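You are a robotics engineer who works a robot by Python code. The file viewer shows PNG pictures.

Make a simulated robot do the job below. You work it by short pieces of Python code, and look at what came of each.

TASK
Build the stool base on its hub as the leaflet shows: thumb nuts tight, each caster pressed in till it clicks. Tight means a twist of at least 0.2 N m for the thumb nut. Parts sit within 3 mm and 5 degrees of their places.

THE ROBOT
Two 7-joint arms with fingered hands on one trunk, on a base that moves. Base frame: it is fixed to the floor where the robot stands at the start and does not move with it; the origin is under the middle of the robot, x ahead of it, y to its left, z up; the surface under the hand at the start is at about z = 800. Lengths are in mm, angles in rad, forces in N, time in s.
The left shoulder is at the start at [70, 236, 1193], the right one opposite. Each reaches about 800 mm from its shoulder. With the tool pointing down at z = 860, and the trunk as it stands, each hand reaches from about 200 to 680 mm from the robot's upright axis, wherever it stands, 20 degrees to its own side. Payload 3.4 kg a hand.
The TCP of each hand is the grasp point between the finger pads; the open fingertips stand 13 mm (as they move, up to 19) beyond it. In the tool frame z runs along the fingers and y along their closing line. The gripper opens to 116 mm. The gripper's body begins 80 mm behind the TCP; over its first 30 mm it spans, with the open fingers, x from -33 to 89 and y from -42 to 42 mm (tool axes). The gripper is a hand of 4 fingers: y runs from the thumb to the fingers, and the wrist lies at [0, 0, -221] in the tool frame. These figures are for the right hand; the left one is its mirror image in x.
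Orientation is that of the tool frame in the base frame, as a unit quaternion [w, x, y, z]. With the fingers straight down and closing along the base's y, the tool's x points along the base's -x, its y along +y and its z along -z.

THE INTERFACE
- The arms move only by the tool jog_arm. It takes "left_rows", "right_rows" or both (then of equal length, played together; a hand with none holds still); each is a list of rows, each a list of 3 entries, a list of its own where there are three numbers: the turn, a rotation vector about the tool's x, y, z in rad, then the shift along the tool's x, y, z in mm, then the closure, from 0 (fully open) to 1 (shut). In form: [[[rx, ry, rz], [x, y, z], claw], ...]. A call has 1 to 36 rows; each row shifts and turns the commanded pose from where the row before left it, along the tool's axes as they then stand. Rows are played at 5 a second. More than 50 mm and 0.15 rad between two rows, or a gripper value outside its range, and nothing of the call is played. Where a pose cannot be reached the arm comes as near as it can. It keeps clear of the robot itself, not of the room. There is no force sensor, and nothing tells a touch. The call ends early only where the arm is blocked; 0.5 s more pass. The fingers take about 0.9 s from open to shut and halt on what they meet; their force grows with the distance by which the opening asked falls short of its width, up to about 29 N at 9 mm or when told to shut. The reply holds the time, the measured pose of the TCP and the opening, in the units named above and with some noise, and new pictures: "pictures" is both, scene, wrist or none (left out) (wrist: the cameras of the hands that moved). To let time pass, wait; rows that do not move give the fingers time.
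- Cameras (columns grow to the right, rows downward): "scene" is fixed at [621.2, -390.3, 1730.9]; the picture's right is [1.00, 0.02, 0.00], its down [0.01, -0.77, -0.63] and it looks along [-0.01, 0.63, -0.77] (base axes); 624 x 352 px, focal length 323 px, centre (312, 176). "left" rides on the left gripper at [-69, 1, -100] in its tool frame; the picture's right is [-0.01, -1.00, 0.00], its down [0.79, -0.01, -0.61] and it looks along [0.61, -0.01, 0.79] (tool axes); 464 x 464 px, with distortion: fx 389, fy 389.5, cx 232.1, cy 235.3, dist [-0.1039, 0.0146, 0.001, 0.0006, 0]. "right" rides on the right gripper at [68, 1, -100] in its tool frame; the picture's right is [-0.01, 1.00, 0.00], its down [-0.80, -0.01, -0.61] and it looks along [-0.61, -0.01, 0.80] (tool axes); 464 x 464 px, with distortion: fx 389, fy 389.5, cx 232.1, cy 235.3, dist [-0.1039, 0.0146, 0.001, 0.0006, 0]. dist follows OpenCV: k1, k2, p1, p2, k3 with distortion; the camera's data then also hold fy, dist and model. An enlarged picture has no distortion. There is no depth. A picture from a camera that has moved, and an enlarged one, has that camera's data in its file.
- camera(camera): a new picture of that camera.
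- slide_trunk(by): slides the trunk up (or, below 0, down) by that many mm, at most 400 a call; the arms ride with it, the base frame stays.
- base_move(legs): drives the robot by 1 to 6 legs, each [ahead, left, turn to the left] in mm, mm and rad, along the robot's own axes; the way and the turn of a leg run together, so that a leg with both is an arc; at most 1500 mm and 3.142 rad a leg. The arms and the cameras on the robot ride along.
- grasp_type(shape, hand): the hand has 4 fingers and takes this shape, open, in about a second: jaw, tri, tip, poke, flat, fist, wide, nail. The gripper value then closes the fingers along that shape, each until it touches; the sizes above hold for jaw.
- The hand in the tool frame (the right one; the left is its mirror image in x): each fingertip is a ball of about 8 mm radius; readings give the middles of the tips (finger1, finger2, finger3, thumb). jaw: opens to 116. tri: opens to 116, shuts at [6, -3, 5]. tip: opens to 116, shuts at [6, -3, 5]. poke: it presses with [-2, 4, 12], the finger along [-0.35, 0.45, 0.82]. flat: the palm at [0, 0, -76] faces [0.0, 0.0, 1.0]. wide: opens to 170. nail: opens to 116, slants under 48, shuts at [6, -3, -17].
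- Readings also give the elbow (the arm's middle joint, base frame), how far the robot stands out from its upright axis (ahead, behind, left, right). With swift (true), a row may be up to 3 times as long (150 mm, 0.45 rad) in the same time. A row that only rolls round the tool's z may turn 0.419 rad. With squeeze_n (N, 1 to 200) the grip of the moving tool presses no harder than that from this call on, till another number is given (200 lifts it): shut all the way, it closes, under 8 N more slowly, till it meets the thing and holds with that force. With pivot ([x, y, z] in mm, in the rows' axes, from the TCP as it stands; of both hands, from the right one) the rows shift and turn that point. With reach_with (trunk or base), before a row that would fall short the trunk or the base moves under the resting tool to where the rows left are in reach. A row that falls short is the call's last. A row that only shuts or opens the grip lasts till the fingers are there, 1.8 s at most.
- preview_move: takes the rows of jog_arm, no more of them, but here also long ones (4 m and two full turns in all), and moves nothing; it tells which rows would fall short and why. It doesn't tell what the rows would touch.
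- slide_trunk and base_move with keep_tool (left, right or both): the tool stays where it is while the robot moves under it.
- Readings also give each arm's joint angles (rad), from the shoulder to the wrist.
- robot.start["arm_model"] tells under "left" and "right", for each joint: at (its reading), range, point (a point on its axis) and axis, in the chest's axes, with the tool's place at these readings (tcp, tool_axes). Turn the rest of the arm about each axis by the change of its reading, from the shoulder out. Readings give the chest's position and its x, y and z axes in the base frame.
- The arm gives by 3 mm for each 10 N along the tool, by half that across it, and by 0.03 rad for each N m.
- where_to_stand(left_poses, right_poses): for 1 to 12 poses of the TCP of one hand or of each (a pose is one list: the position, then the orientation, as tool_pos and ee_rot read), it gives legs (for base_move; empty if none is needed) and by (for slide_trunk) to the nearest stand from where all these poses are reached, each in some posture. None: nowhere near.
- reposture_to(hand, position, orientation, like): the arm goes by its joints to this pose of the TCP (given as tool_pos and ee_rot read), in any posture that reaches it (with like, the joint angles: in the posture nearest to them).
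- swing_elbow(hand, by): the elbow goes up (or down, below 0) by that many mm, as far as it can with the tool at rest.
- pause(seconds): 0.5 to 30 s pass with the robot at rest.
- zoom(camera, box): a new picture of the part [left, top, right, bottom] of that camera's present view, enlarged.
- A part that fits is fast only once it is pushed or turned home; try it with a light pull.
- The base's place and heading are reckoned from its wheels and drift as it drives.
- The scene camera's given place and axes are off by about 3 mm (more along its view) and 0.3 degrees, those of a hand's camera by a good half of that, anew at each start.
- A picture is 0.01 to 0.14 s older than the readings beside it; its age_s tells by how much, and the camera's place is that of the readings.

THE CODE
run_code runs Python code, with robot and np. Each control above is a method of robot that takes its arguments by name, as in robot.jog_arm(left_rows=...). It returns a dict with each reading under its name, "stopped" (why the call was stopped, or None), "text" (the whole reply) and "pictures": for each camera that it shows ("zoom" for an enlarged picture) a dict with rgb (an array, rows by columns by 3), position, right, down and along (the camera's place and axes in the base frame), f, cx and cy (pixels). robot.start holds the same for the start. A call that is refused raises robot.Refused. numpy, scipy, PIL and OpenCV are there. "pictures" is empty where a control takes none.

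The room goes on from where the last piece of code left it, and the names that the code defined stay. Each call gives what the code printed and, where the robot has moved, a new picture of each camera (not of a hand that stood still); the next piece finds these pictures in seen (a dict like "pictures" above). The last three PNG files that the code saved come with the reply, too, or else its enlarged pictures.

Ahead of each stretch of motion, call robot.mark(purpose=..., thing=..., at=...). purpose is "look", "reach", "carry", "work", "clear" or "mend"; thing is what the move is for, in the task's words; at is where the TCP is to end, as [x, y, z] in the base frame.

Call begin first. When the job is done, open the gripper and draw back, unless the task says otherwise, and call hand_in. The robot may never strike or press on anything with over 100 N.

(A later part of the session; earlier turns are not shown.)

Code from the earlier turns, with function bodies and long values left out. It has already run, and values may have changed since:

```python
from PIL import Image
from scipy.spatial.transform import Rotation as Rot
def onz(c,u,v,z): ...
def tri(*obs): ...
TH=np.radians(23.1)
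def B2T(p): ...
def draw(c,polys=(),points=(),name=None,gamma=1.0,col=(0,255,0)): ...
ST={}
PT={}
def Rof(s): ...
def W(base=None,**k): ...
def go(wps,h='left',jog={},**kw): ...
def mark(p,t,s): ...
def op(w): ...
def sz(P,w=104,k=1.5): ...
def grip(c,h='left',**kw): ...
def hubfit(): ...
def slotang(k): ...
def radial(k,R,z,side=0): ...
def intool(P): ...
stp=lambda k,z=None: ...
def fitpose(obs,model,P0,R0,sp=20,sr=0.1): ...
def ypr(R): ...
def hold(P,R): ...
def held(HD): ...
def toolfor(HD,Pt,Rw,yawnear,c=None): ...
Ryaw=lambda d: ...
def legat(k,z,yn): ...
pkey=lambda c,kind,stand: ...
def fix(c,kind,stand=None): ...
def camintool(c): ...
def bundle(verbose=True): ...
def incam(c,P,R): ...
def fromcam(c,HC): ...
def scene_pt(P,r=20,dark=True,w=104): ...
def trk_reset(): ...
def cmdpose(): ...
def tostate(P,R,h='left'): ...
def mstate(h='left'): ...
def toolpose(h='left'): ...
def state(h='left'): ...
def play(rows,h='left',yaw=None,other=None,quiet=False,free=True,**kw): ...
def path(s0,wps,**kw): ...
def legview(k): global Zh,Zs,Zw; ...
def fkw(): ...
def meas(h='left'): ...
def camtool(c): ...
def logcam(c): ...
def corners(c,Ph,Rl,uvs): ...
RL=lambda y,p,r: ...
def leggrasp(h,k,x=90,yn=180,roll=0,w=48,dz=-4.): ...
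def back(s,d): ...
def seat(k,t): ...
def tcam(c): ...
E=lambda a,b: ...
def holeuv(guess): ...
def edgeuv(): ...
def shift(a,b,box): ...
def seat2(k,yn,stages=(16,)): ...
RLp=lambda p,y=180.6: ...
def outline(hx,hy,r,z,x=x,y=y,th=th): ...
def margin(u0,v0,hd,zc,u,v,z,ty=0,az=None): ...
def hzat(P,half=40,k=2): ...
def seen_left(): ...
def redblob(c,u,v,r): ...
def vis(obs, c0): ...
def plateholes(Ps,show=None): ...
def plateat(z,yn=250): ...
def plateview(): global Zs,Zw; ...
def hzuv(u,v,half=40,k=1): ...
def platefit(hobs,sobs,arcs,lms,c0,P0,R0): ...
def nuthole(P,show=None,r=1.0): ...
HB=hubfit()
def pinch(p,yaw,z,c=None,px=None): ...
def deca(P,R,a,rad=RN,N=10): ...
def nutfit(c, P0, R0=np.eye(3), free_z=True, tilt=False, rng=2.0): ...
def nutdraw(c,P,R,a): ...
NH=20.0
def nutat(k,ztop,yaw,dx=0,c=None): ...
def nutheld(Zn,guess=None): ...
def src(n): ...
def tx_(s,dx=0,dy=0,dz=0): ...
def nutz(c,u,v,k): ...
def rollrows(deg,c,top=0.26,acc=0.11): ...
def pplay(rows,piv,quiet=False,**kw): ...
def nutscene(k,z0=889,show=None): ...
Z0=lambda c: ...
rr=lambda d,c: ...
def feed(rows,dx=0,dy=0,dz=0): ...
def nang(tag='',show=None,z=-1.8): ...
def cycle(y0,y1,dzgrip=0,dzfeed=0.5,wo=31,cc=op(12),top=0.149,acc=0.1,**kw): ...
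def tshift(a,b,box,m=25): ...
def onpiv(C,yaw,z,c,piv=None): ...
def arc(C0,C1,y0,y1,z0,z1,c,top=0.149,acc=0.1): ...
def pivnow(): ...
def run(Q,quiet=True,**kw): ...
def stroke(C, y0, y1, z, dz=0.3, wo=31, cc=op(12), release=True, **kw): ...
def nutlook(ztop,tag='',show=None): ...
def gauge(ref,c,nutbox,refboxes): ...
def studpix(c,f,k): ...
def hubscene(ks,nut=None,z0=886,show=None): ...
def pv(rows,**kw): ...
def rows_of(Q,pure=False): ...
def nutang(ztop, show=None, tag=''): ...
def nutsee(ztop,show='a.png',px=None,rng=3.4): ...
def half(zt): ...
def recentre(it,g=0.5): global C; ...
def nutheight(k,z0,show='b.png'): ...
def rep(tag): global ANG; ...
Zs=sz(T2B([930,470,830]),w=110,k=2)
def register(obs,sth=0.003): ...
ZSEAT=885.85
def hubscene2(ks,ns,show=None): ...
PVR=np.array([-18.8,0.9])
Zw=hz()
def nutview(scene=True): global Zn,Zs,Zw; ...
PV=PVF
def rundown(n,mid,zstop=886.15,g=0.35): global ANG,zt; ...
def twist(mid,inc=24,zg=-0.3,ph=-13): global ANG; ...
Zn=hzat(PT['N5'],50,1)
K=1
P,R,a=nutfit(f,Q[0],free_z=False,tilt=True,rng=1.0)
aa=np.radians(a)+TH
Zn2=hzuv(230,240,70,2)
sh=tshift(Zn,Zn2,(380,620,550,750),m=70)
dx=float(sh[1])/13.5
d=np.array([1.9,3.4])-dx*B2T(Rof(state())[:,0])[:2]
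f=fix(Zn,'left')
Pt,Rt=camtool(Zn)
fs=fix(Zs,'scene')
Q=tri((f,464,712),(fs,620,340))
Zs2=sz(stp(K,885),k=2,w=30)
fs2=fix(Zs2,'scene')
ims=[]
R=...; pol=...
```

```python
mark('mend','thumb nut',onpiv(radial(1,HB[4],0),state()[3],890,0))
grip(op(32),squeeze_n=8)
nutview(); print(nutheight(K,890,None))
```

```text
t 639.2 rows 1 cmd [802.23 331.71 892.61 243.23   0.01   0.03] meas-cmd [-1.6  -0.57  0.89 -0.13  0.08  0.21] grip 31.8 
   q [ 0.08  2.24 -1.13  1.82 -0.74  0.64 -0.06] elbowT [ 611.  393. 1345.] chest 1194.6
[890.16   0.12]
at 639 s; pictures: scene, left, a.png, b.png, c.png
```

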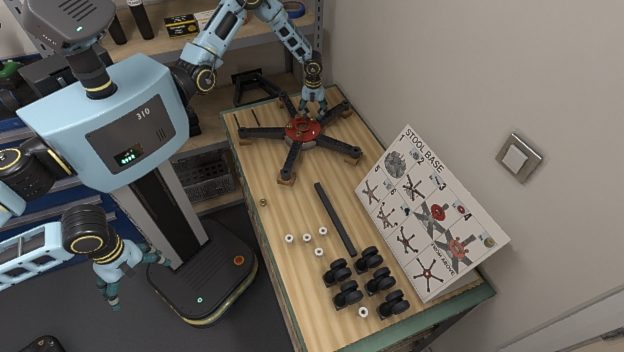

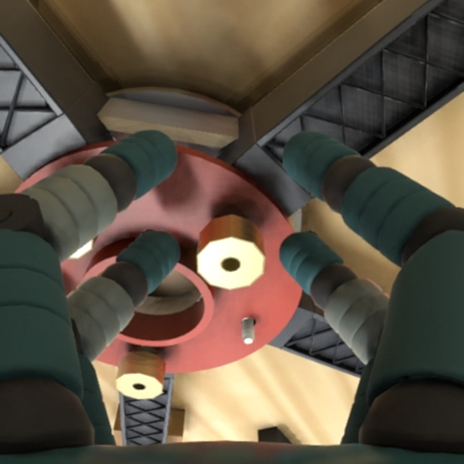

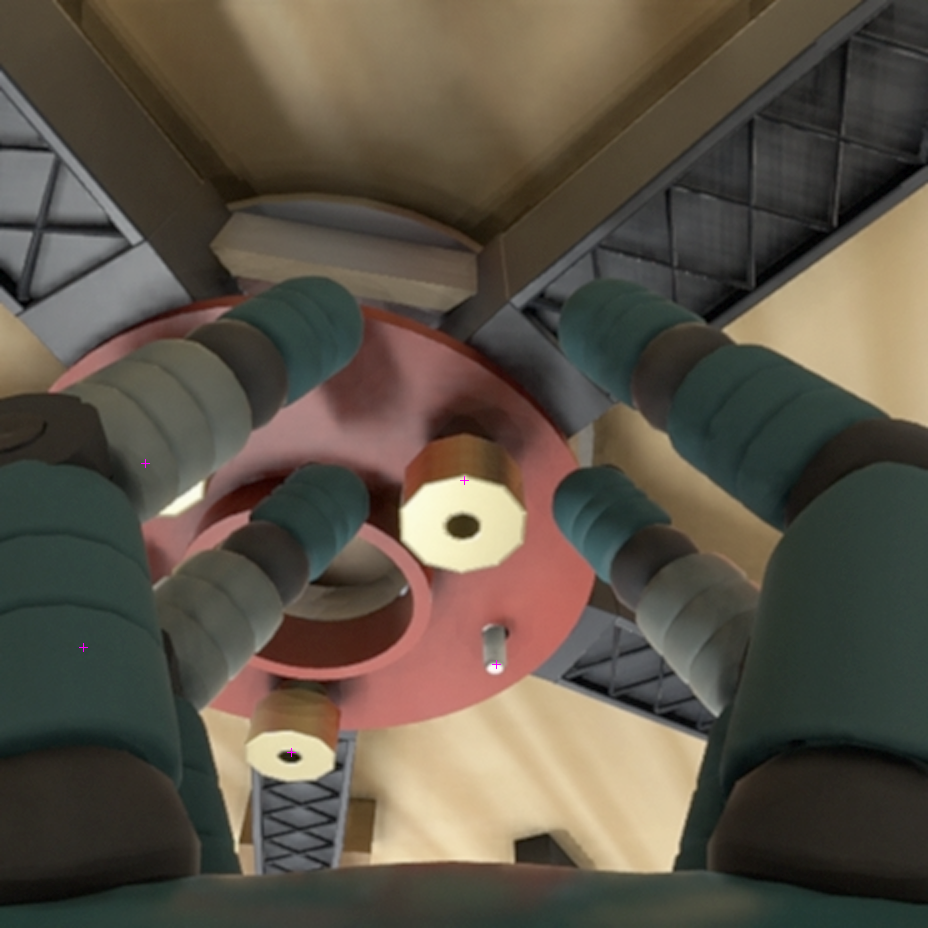

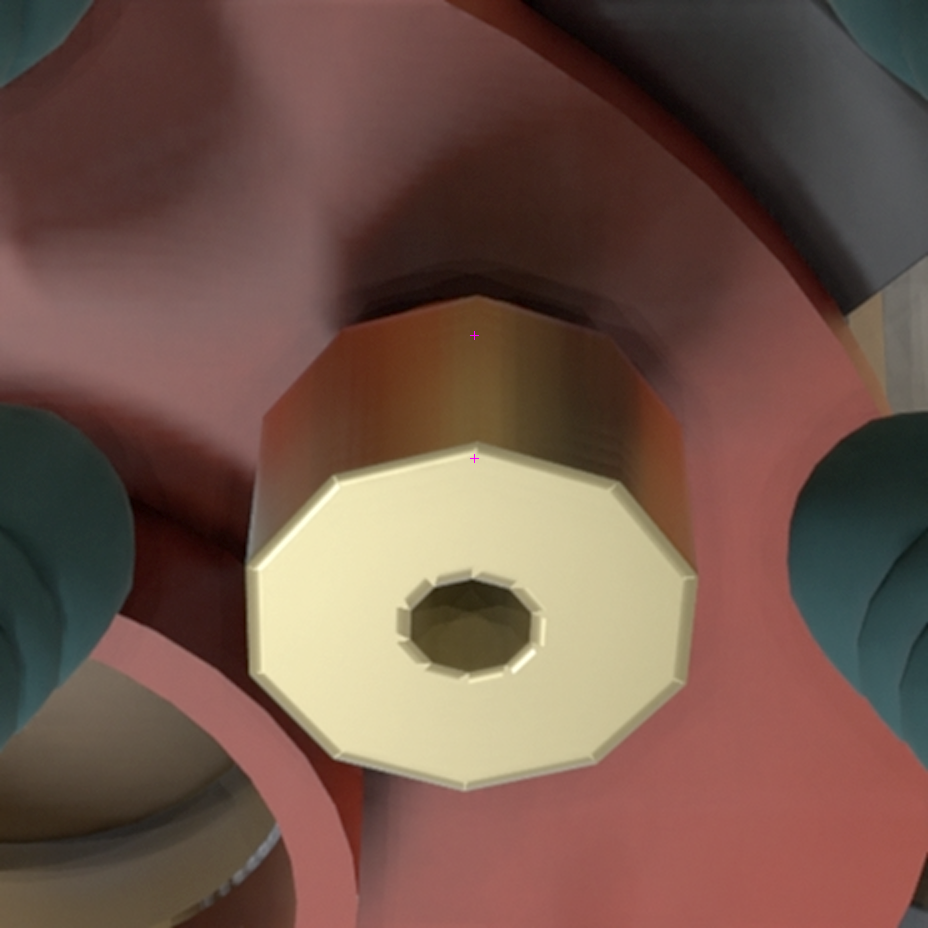

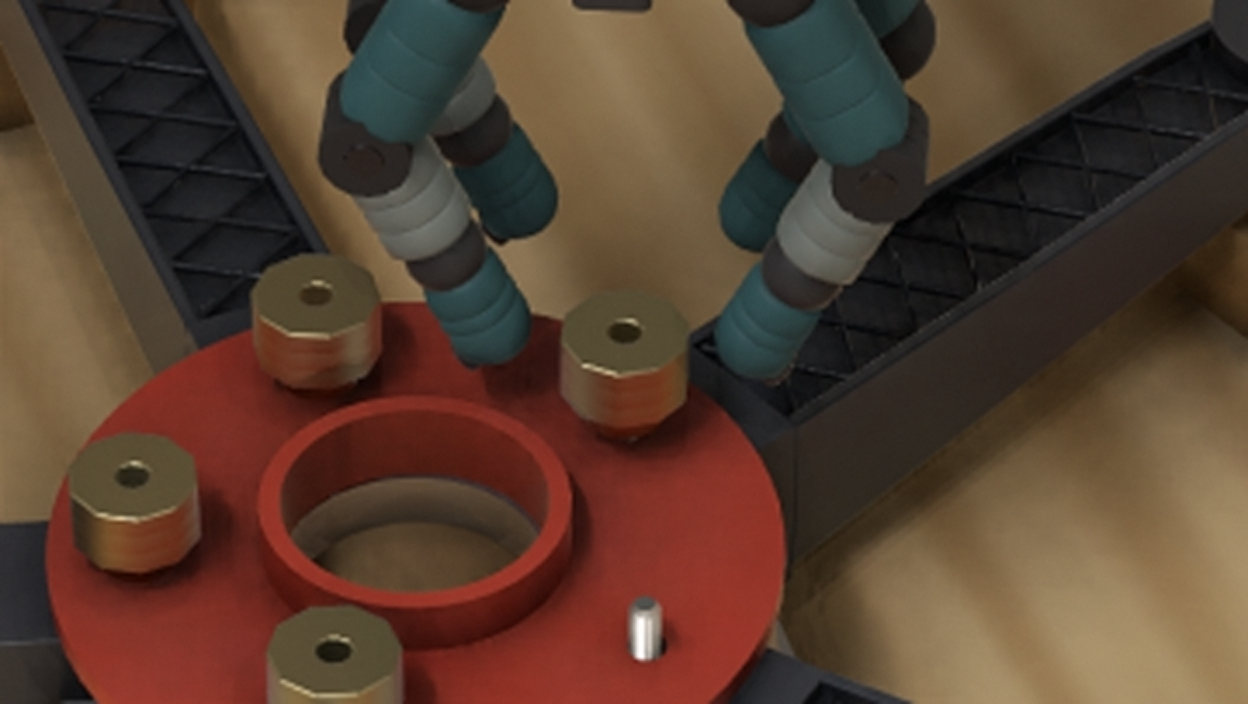

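```python
hubscene2([2],[3,4,5]); z=nutheight(K,890,None); zt=z[0]; print(z)
sl=(slotang(K)+180)%360; C=pivnow(); ANG,it=nutsee(zt,rng=4.7)
C=C+B2T(Rof(state())@np.r_[it[:2]-PV,0])[:2]; print(C,radial(1,HB[4],0))
C=(C+radial(1,HB[4],0)[:2]+np.array([0.6,0.2]))/2
mark('work','thumb nut',onpiv(C,sl-55,886,0))
rundown(5,sl)
```

```text
hub [741.99 295.49  17.21] res [0.43 0.25 0.18 0.22]
[890.28   0.13]
t 639.2 angle 25.7 inhand -1.4 intool [22.9 -0.5  4.4] free [22.4 -0.5  3.9]
[792.35 311.05] [791.67 310.88   0.  ]
649.3 z [889.68   0.11]
661.8 z [889.5    0.05]
671.0 z [889.4    0.14]
683.5 z [888.81   0.16]
696.0 z [888.64   0.05]
t 696.0 angle 9.7 inhand 14.6 intool [18.6 -0.2  1.3] free [19.6 -0.2  2.3]
at 696 s; pictures: scene, left, b.png, a.png
```

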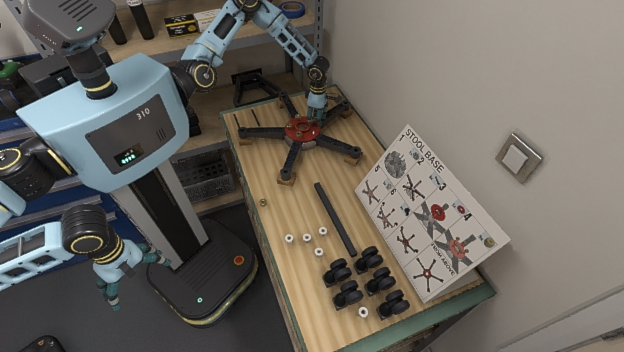

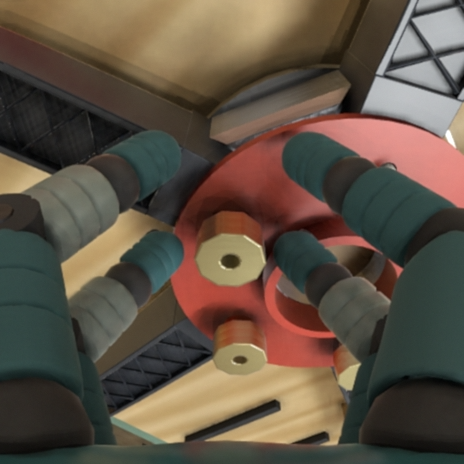

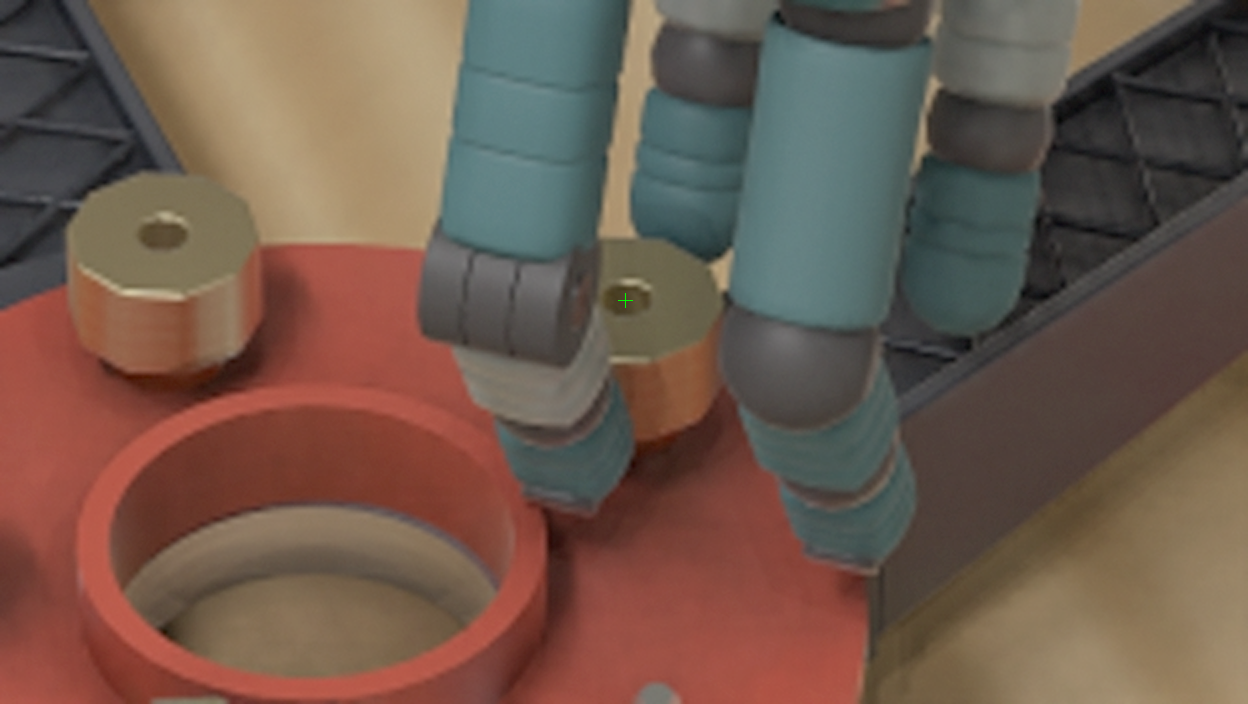

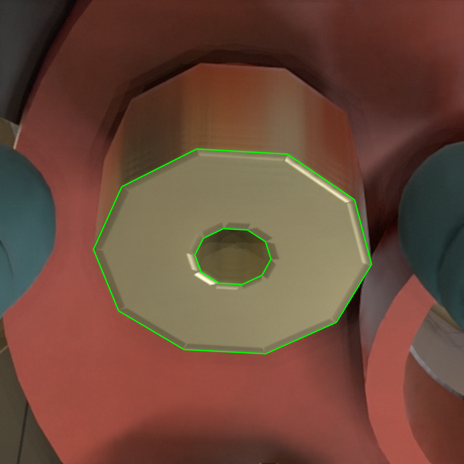

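```python
def rundown(n,mid,zstop=886.15,g=0.35):
    global zt,ANG
    for i in range(n):
        if zt<=zstop: print('near the seat'); break
        h=half(zt); stroke(C,mid+h,mid-h,zt+1.0,dz=0.4,squeeze_n=8); zp=zt-(2*h-6)/360
        z=nutheight(K,zt,None); print(ST['t'],'z',z,'counted %.2f'%zp)
        if z[1]>0.5: zt=zp; continue
        if abs(z[0]-zp)>0.6: print('odd'); break
        zt=0.5*(z[0]+zp)
    nutheight(K,zt); ANG,it=nutsee(zt); recentre(it,g); print(zt)
rundown(10,sl,886.25)
```

```text
708.5 z [888.5    0.15] counted 888.33
717.4 z [888.09   0.11] counted 888.11
730.0 z [887.79   0.07] counted 887.80
737.9 z [887.65   0.24] counted 887.51
750.0 z [887.2    0.04] counted 887.30
758.1 z [886.92   0.19] counted 886.96
766.0 z [886.94   9.  ] counted 886.68
773.9 z [886.85   0.  ] counted 886.42
781.4 z [886.64   9.  ] counted 886.37
793.1 z [886.37   9.  ] counted 886.11
t 793.1 angle 15.8 inhand 12.7 intool [19.4  1.   1.8] free [19.8  1.   2.2]
886.112873263889
at 793 s; pictures: scene, left, b.png, a.png
```

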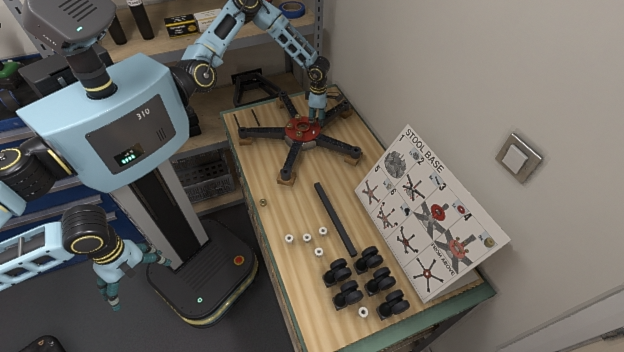

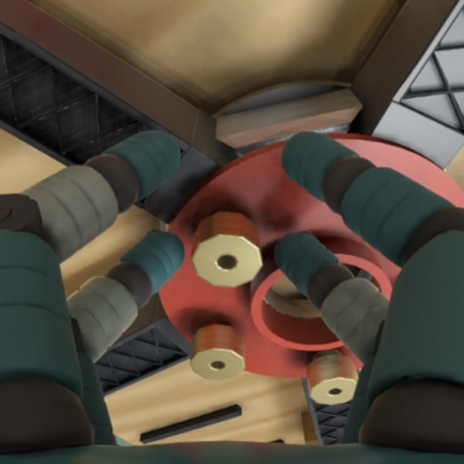

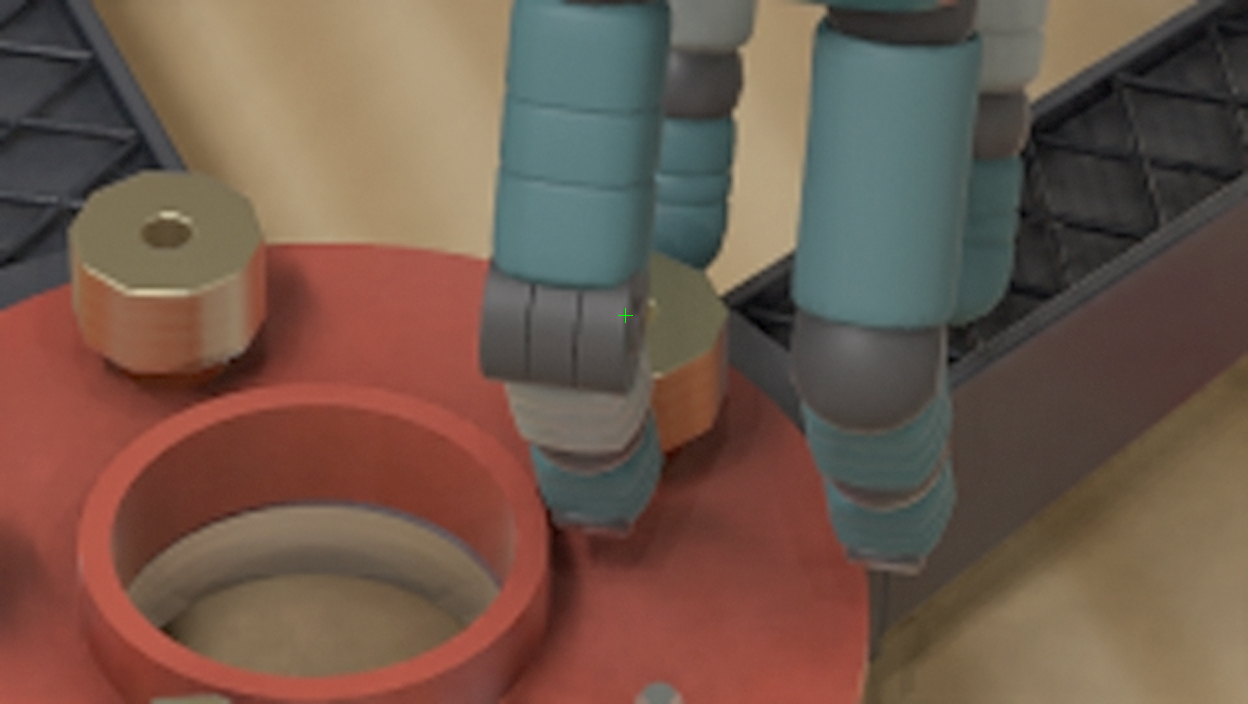

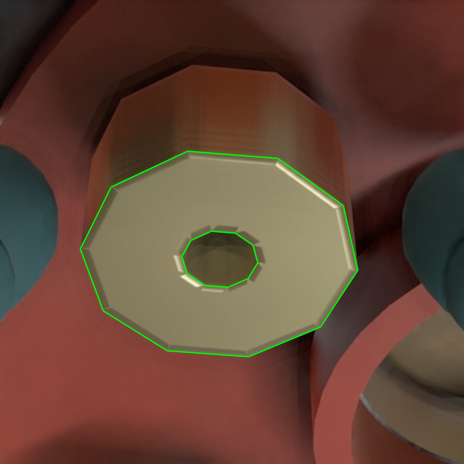

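```python
zt=886.0; print(twist(sl,inc=20))
```

```text
t 799.7 angle 1.3 inhand -7.6 intool [18.  -0.4 -0.1] free [18.5 -0.4  0.5]
   turned 14.4 of 20 [-1.72 -0.31 -0.71  0.21] [[-19.1, 6.4, 5.6], [19.6, 15.4, 3.6], [19.4, -17.1, 4.2], [-19.2, -3.0, 3.2]]
t 801.0 angle 32.9 inhand 7.9 intool [13.8  0.1 -0.5] free [16.6  0.1  2.8]
   turned 4.5 of 20 [-3.48 -2.7   1.09  0.29] [[-19.1, 6.4, 5.6], [19.6, 15.4, 3.6], [18.6, -16.1, 3.0], [-19.2, -3.0, 3.2]]
t 802.1 angle 33.4 inhand 8.4 intool [18.9  0.9 -0.3] free [21.1  1.   2.1]
   released, turned -0.5 total 18.9 slip 21.1 spring 0.10 z [886.36   0.13]
True
at 802 s; pictures: scene, left, a.png, b.png
```

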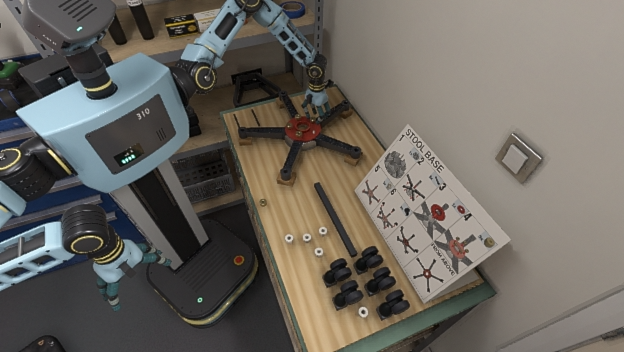

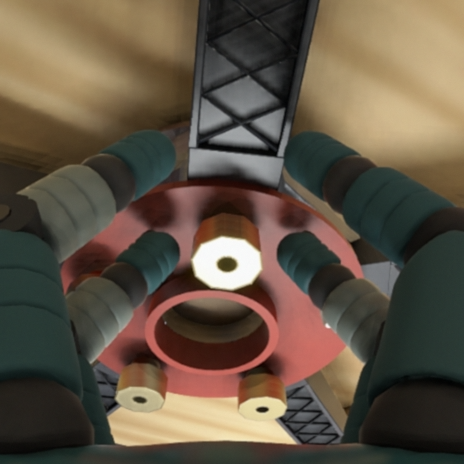

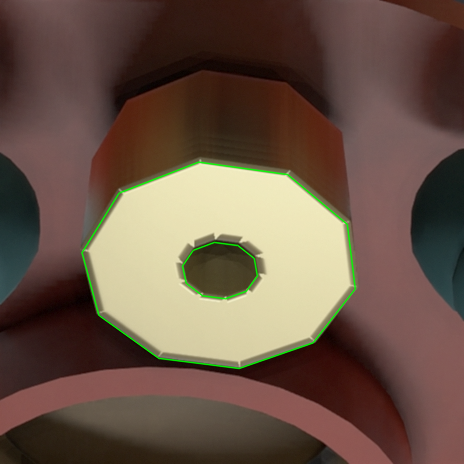

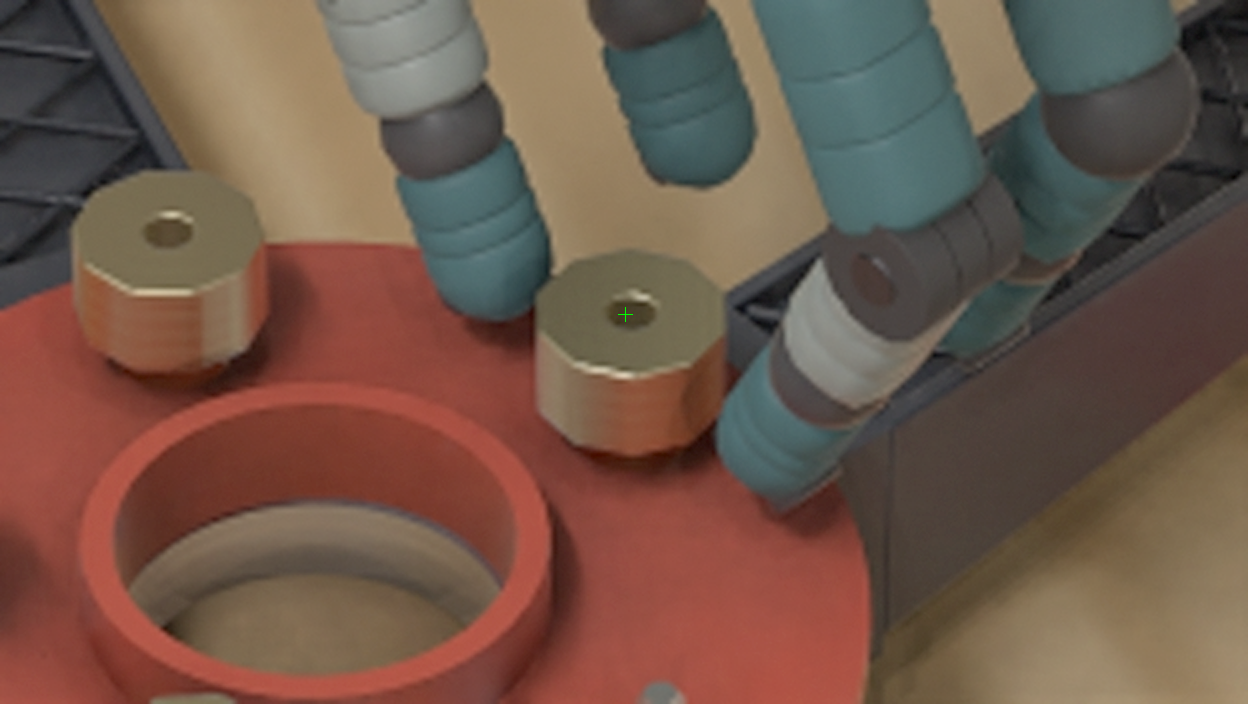

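```python
def twist(mid,inc=20,zg=-0.3,ph=-13,ymax=50,maxslip=21):
    global ANG
    y0=(ANG-ph)+36*np.floor((mid+ymax-(ANG-ph))/36); s=state(); g=onpiv(C,y0,zt+zg,1.0)
    run(arc(pivnow(),C,s[3],y0,s[2],zt+zg,op(31))+[g,g,g],squeeze_n=200)
    tot=0; slip=0; done=False
    while state()[3]-12>mid-50:
        s=state(); i_=min(inc,s[3]-(mid-50)); run(arc(C,C,s[3],s[3]-i_,s[2],s[2],1.0)); a0=ANG
        ANG,it=nutsee(zt,rng=4.0); d=(a0-ANG+7)%36-7; tot+=d; slip+=i_-d; print('   turned %.1f of %.0f'%(d,i_),(mstate()-state())[:4].round(2))
        if slip>maxslip or np.abs(it[:2]-PV).max()>3.3: done=True; break
    yh=mstate()[3]; grip(op(32),quiet=True); a0=ANG; ANG,it=nutsee(zt); recentre(it,0.35)
    print('   released, turned %.1f'%((a0-ANG+18)%36-18),'total %.1f slip %.1f'%(tot,slip),'spring %.2f'%(yh-mstate()[3]),'z',nutheight(K,zt))
    return done
recentre(it*0+np.array([18.9,0.9,0]),0.4)
print(twist(sl,inc=15,ymax=35,maxslip=16))
```

```text
t 809.9 angle 26.5 inhand -5.2 intool [18.  -0.4 -0.2] free [18.7 -0.4  0.6]
   turned 6.8 of 15 [-1.11  1.11  1.29  0.41]
t 811.0 angle 27.6 inhand 10.9 intool [13.5 -0.3 -0.4] free [16.6 -0.3  3.3]
   turned -1.1 of 15 [-4.81 -1.24  0.19  0.43]
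t 812.1 angle 27.5 inhand 11.0 intool [18.1 -1.1 -0.5] free [20.7 -1.2  2.5]
   released, turned 0.1 total 5.7 slip 24.3 spring 0.25 z [886.44   0.11]
True
at 812 s; pictures: scene, left, a.png, b.png
```

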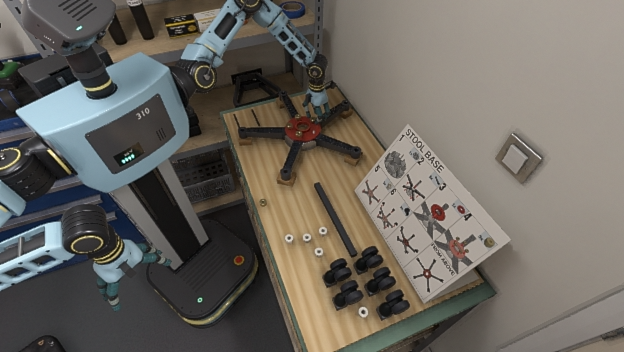

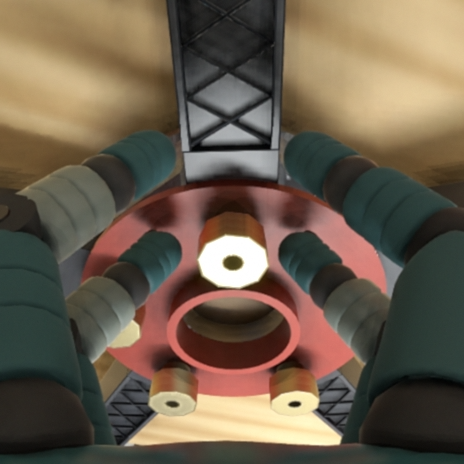

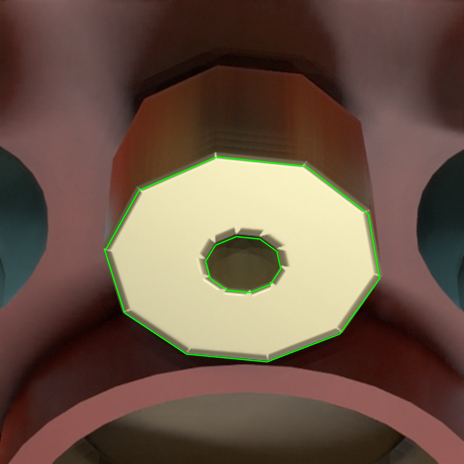

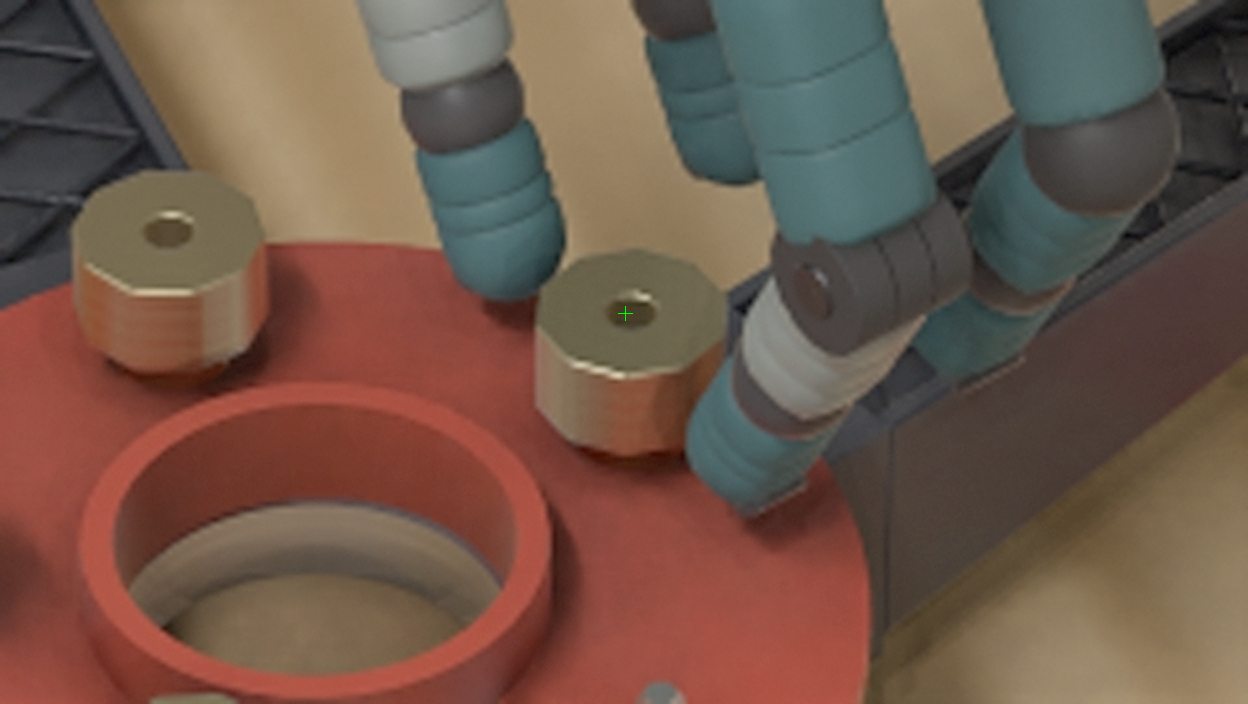

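```python
DONE=[1,3,4,5]; PV=PVR
c=sz(PT['N1'],w=24,k=1); f=fix(c,'scene'); P,R,a=nutfit(f,PT['N1'],free_z=False); print(B2T(P),a); Image.fromarray(nutdraw(f,P,R,a)).save('b.png')
N=B2T(P)[:2]; yw=(a+18)+36*np.round((250-a-18)/36); print(yw)
g=onpiv(N,yw,835.3,op(34)); s=state()
mark('reach','thumb nut',g)
go([W(s,dz=32),W(g,z=915,dyaw=-4),W(g,z=853)],vmax=36,blend=26,acc=11)
Zn=hzat(PT['N1'],50,1); f=fix(Zn,'left'); P,R,a=nutfit(f,PT['N1'],free_z=False,rng=4.0); Image.fromarray(nutdraw(f,P,R,a)).save('a.png'); print(B2T(P),a)
Pt,Rt=camtool(Zn); Pc,Rc=toolpose(); N=B2T(Pc+Rc@(Rt.T@(P-Pt)))[:2]; print(N,Rt.T@(P-Pt))
```

```text
[498.99  37.4  834.99] 7.532678163606155
241.53267816360616
t 816.7 rows 17 cmd [490.34  20.62 852.96 241.47   0.01  -0.02] meas-cmd [-1.51 -0.75 -0.56 -0.23  0.    0.19] grip 34.0 
   q [-1.06  2.51  0.57  2.27 -1.67  0.8   2.02] elbowT [ 646.  168. 1286.] chest 1194.7
[499.75  38.41 834.99] 6.810436498690875
[500.7  39.1] [-21.18  -0.27  17.03]
at 817 s; pictures: scene, left, b.png, a.png
```

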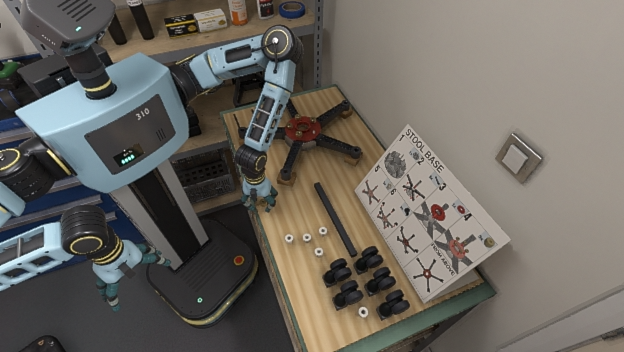

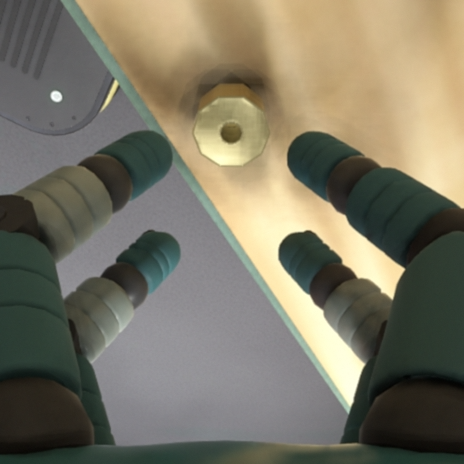

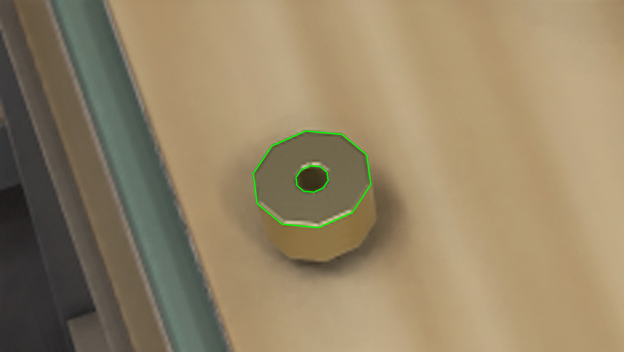

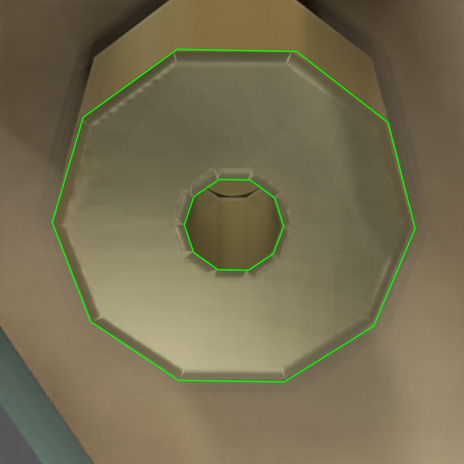

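```python
N=N-np.array([0.4,0.3])
g=onpiv(N,yw,835.2,op(34)); go([g],vmax=10,acc=6)
a,it=nutsee(835.2)
assert np.abs(it[:2]-PV).max()<1.6
play([Z0(op(6))]*2,squeeze_n=18); print(ST['left_fingertips'])
K=2; Y0=slotang(K)%360+46; print(Y0)
HD=(np.array([-19.3,1.0,-1.0]),np.diag([1.,-1,-1]))
s1=nutat(K,HB[2]+NH+5,Y0); mark('carry','thumb nut',W(s1,dz=-12))
go([W(dz=14)],vmax=9,acc=5); print(ST['left_fingertips']); a,it=nutsee(state()[2]+0.3)
```

```text
t 817.6 rows 3 cmd [491.89  22.05 835.04 241.5    0.01  -0.03] meas-cmd [-0.31  0.45 -0.44 -0.25 -0.01  0.03] grip 34.0 
   q [-1.11  2.52  0.55  2.25 -1.73  0.77  2.04] elbowT [ 645.  163. 1276.] chest 1194.7
t 817.6 angle 7.7 inhand -17.6 intool [-18.5   1.4  -0.2] free [-16.5   1.4   3.7]
t 818.7 rows 2 cmd [491.89  22.05 835.04 241.5    0.01  -0.03] meas-cmd [-0.44  0.4  -0.44 -0.25  0.    0.19] grip 19.1 
   q [-1.11  2.52  0.55  2.25 -1.73  0.77  2.04] elbowT [ 645.  163. 1276.] chest 1194.7
[[-19.1, 16.7, 3.1], [18.9, 6.1, 0.6], [19.1, -4.7, 0.6], [-19.1, -16.6, 3.8]]
351.20827302667163
t 819.7 rows 3 cmd [491.91  22.2  849.09 241.48   0.01  -0.03] meas-cmd [ 0.56  0.36 -0.39 -0.24  0.08  0.27] grip 18.8 
   q [-1.06  2.5   0.56  2.27 -1.69  0.79  2.01] elbowT [ 647.  168. 1286.] chest 1194.7
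[[-19.1, 16.7, 3.1], [18.9, 6.1, 0.6], [19.1, -4.7, 0.6], [-19.1, -16.6, 3.8]]
t 819.7 angle 6.9 inhand 17.6 intool [-17.6   0.7  -0.8] free [-17.5   0.7  -0.4]
at 820 s; pictures: scene, left, a.png
```

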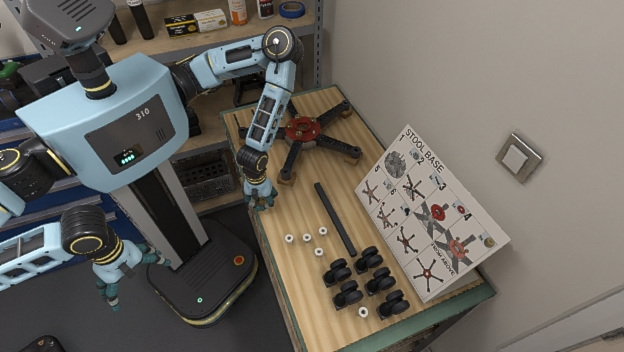

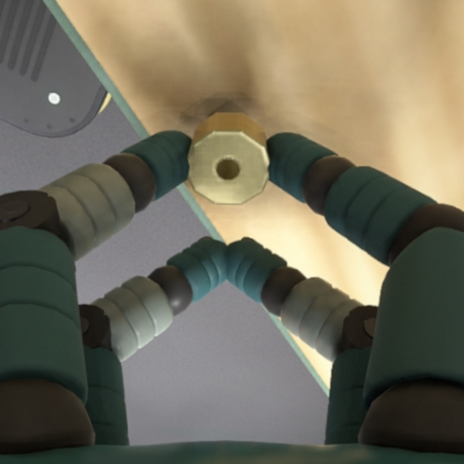

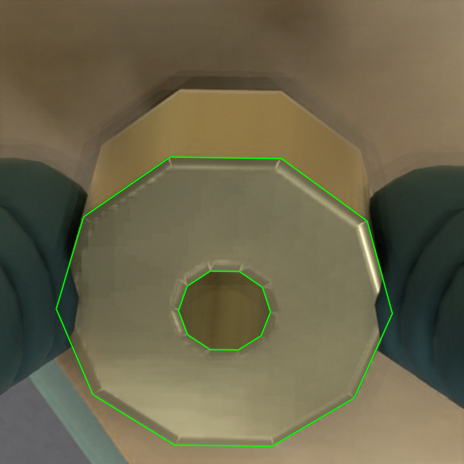

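```python
HD=(np.array([-17.8,0.7,-0.8]),np.diag([1.,-1,-1]))
s1=nutat(K,HB[2]+NH+5,Y0); s=state()
go([W(s,z=916,dyaw=10,du=14,dv=8),W(s1,z=918,dyaw=-5),s1],vmax=32,blend=25,acc=9)
print(ST['left_fingertips']); nutview()
```

```text
t 824.2 rows 17 cmd [789.46 251.   901.33 351.19   0.04   0.01] meas-cmd [-0.82 -0.29  0.17 -0.26 -0.03 -0.12] grip 18.0 
   q [ 0.23  2.12 -0.94  1.89 -1.13  0.83  2.28] elbowT [ 615.  411. 1318.] chest 1194.0
[[-19.1, 16.7, 3.1], [18.9, 6.1, 0.6], [19.1, -4.7, 0.6], [-19.1, -16.5, 3.9]]
at 824 s; pictures: scene, left, a.png, b.png, c.png
```

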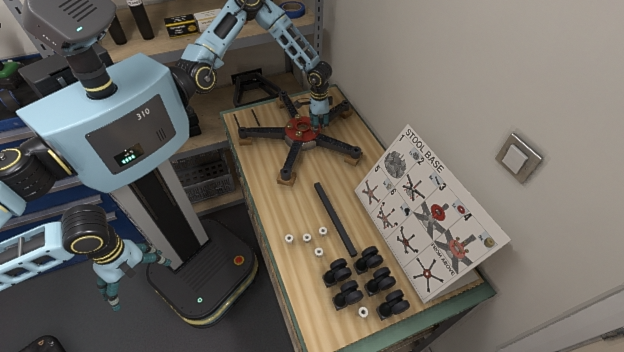

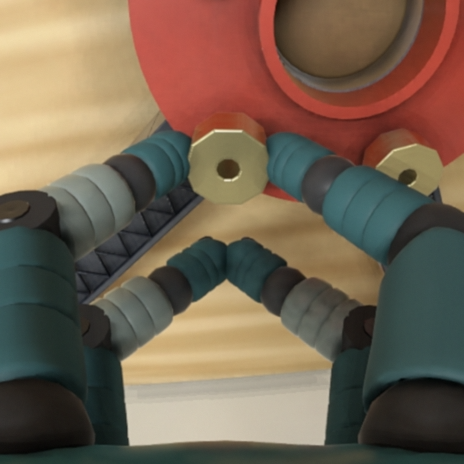

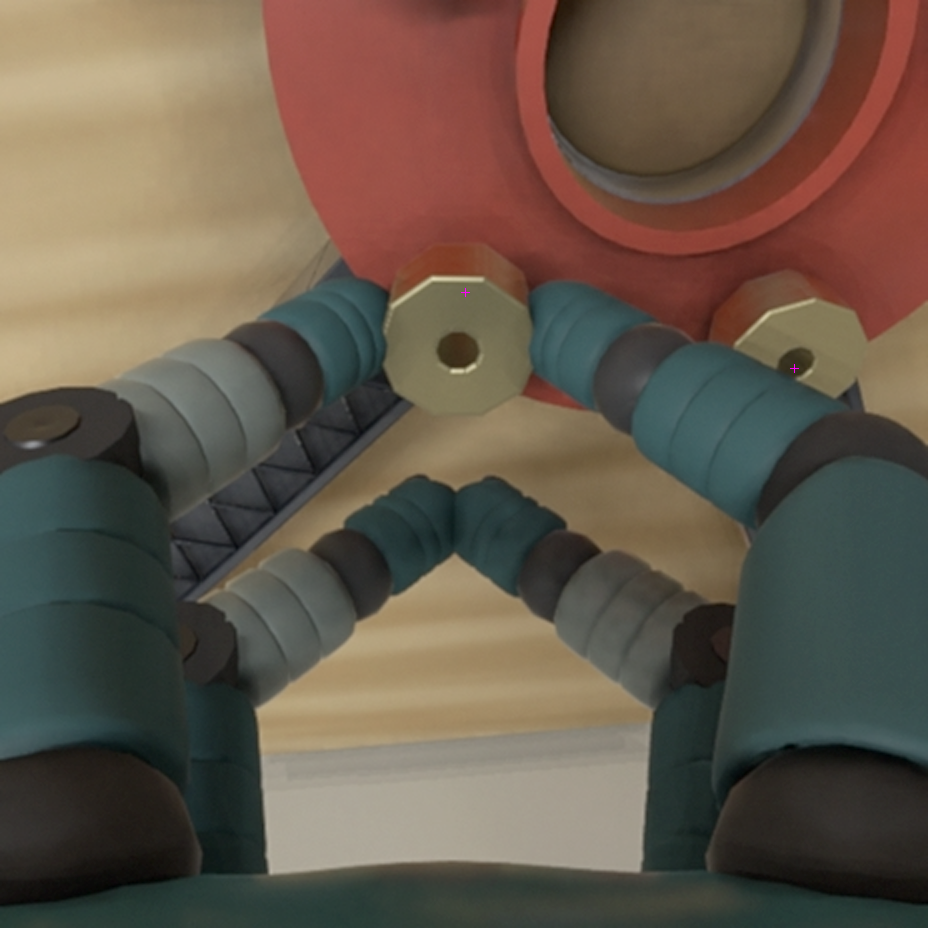

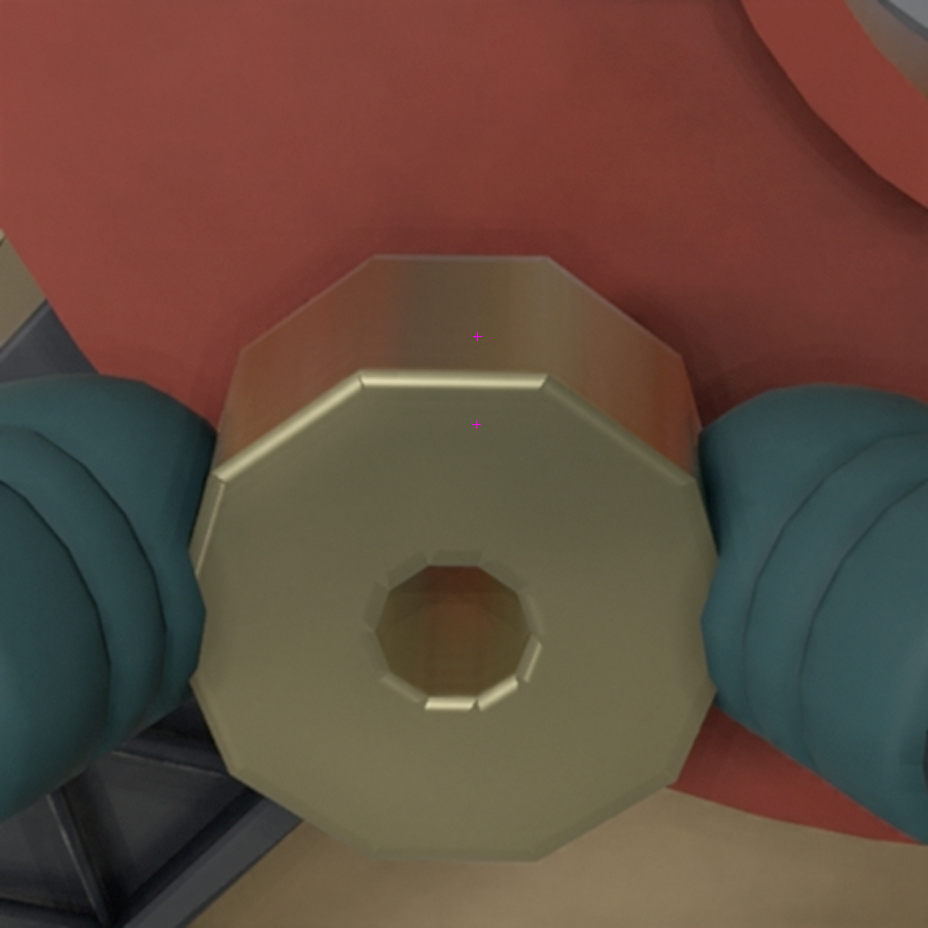

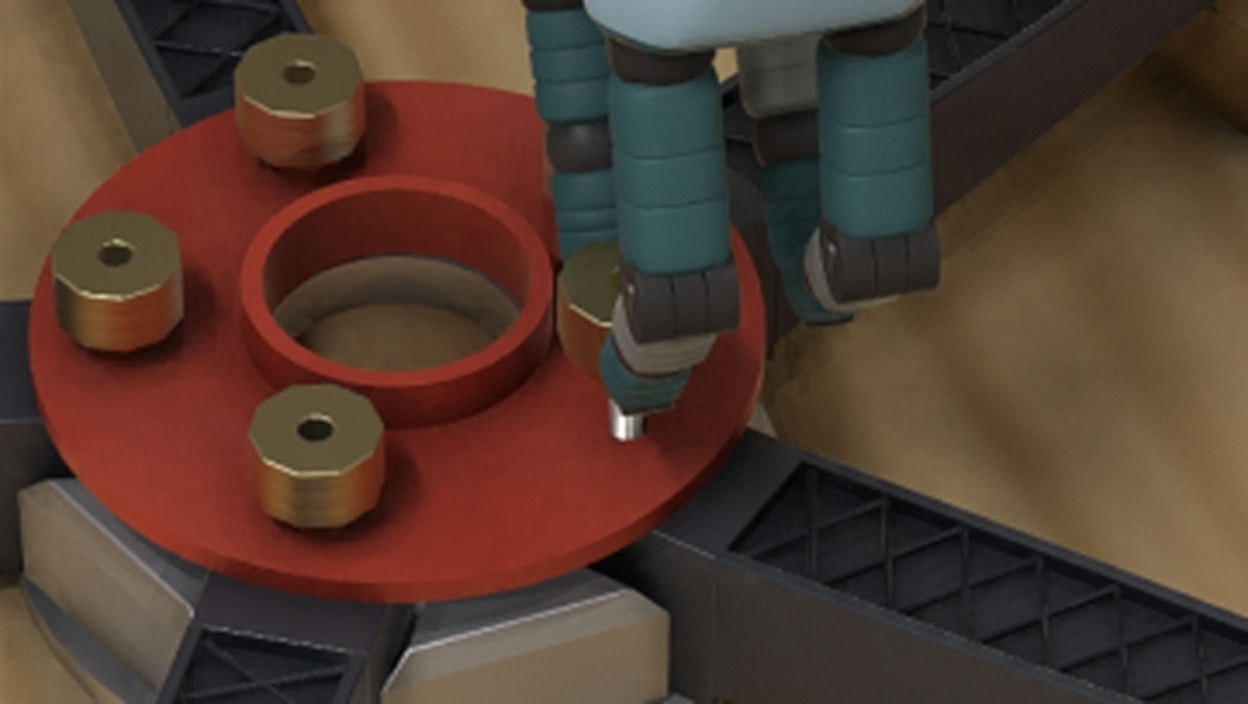

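```python
hubscene2([],[3,4,5])
print(vis([(Zw,stp(1,ZSEAT),797,364)],Zw))
f=fix(Zn,'left'); Pt,Rt=camtool(Zn); fs=fix(Zs,'scene')
P2=onz(f,453,631,(Pt+Rt@HD[0])[2]); print('at nominal z',Rt.T@(P2-Pt),B2T(P2-stp(K)))
Q=tri((f,453,631),(fs,623,283)); print('triangulated',B2T(Q[0]-stp(K)),Q[1],Rt.T@(Q[0]-Pt))
Zs2=sz(stp(K,885),k=2,w=30); draw(fix(Zs2,'scene'),polys=[deca(Q[0],np.eye(3),np.radians(8.7)+TH),deca(Q[0],np.eye(3),0,3.45,30)],points=[stp(2,866)],gamma=0.6,name='b.png')
```

```text
hub [742.67 296.06  17.26] res [0.05 0.1  0.1 ]
  vis corr [-0.01  1.12  0.16] [-0.55 -0.04  0.25] resid [0.2]
[789.03 249.89 902.79 350.95  -0.02  -0.05   0.95]
at nominal z [-17.82   0.58  -0.8 ] [-1.35 -1.47 26.55]
triangulated [-1.24 -1.52 26.07] 0.12771929318485237 [-17.71   0.61  -0.32]
at 824 s; pictures: b.png
```

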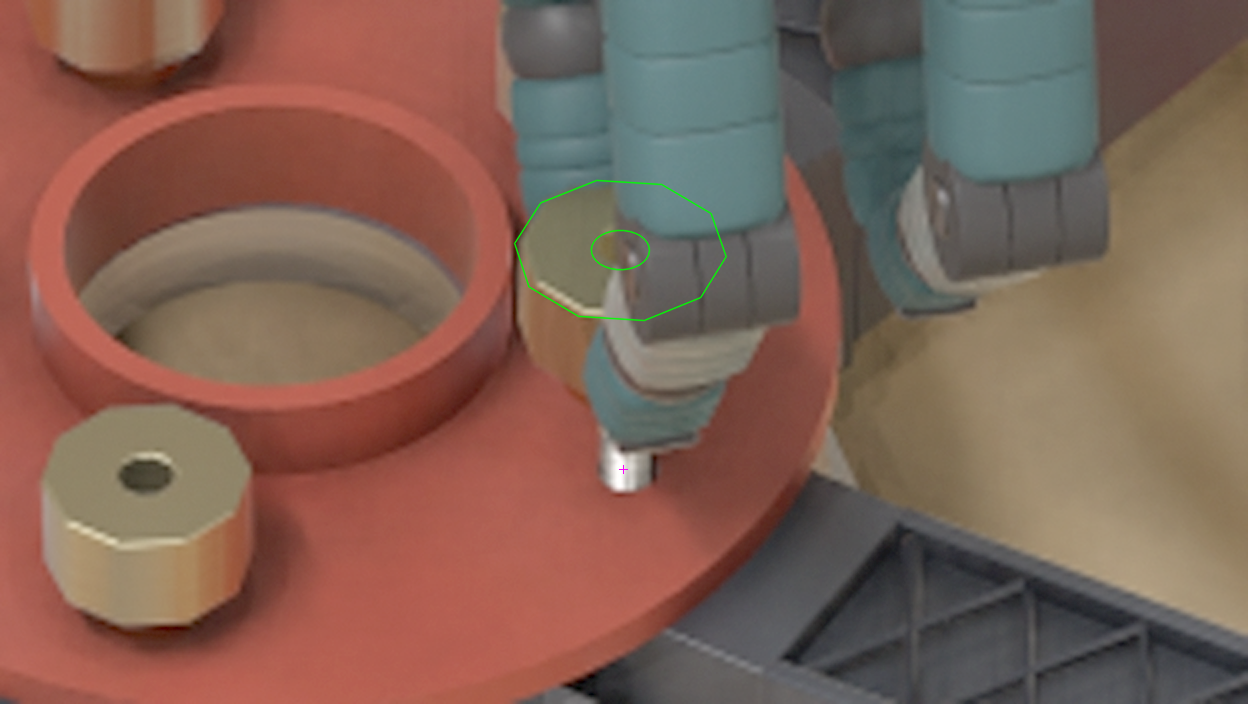

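```python
go([W(du=1.2,dv=1.5,dz=-2.5),W(du=1.2,dv=1.5,dz=-9.5)],vmax=3.3,blend=1,acc=3.3,jog=dict(free=False))
Zn0=Zn; nutview(); print(ST['left_fingertips'],tshift(Zn0,Zn,(350,530,560,740),m=60))
```

```text
t 825.4 rows 4 cmd [790.71 252.53 891.83 351.19   0.04   0.01] meas-cmd [-0.06 -0.4   1.17 -0.26 -0.15 -0.02] grip 17.7 
   q [ 0.21  2.1  -0.95  1.88 -1.14  0.82  2.28] elbowT [ 620.  412. 1311.] chest 1194.0
[[-19.1, 16.7, 3.1], [19.1, 4.4, 0.0], [19.2, -2.9, -1.1], [-19.1, -16.5, 3.9]] (np.float32(-0.77), np.float32(-0.7), 0.98)
at 825 s; pictures: scene, left, a.png, b.png, c.png
```

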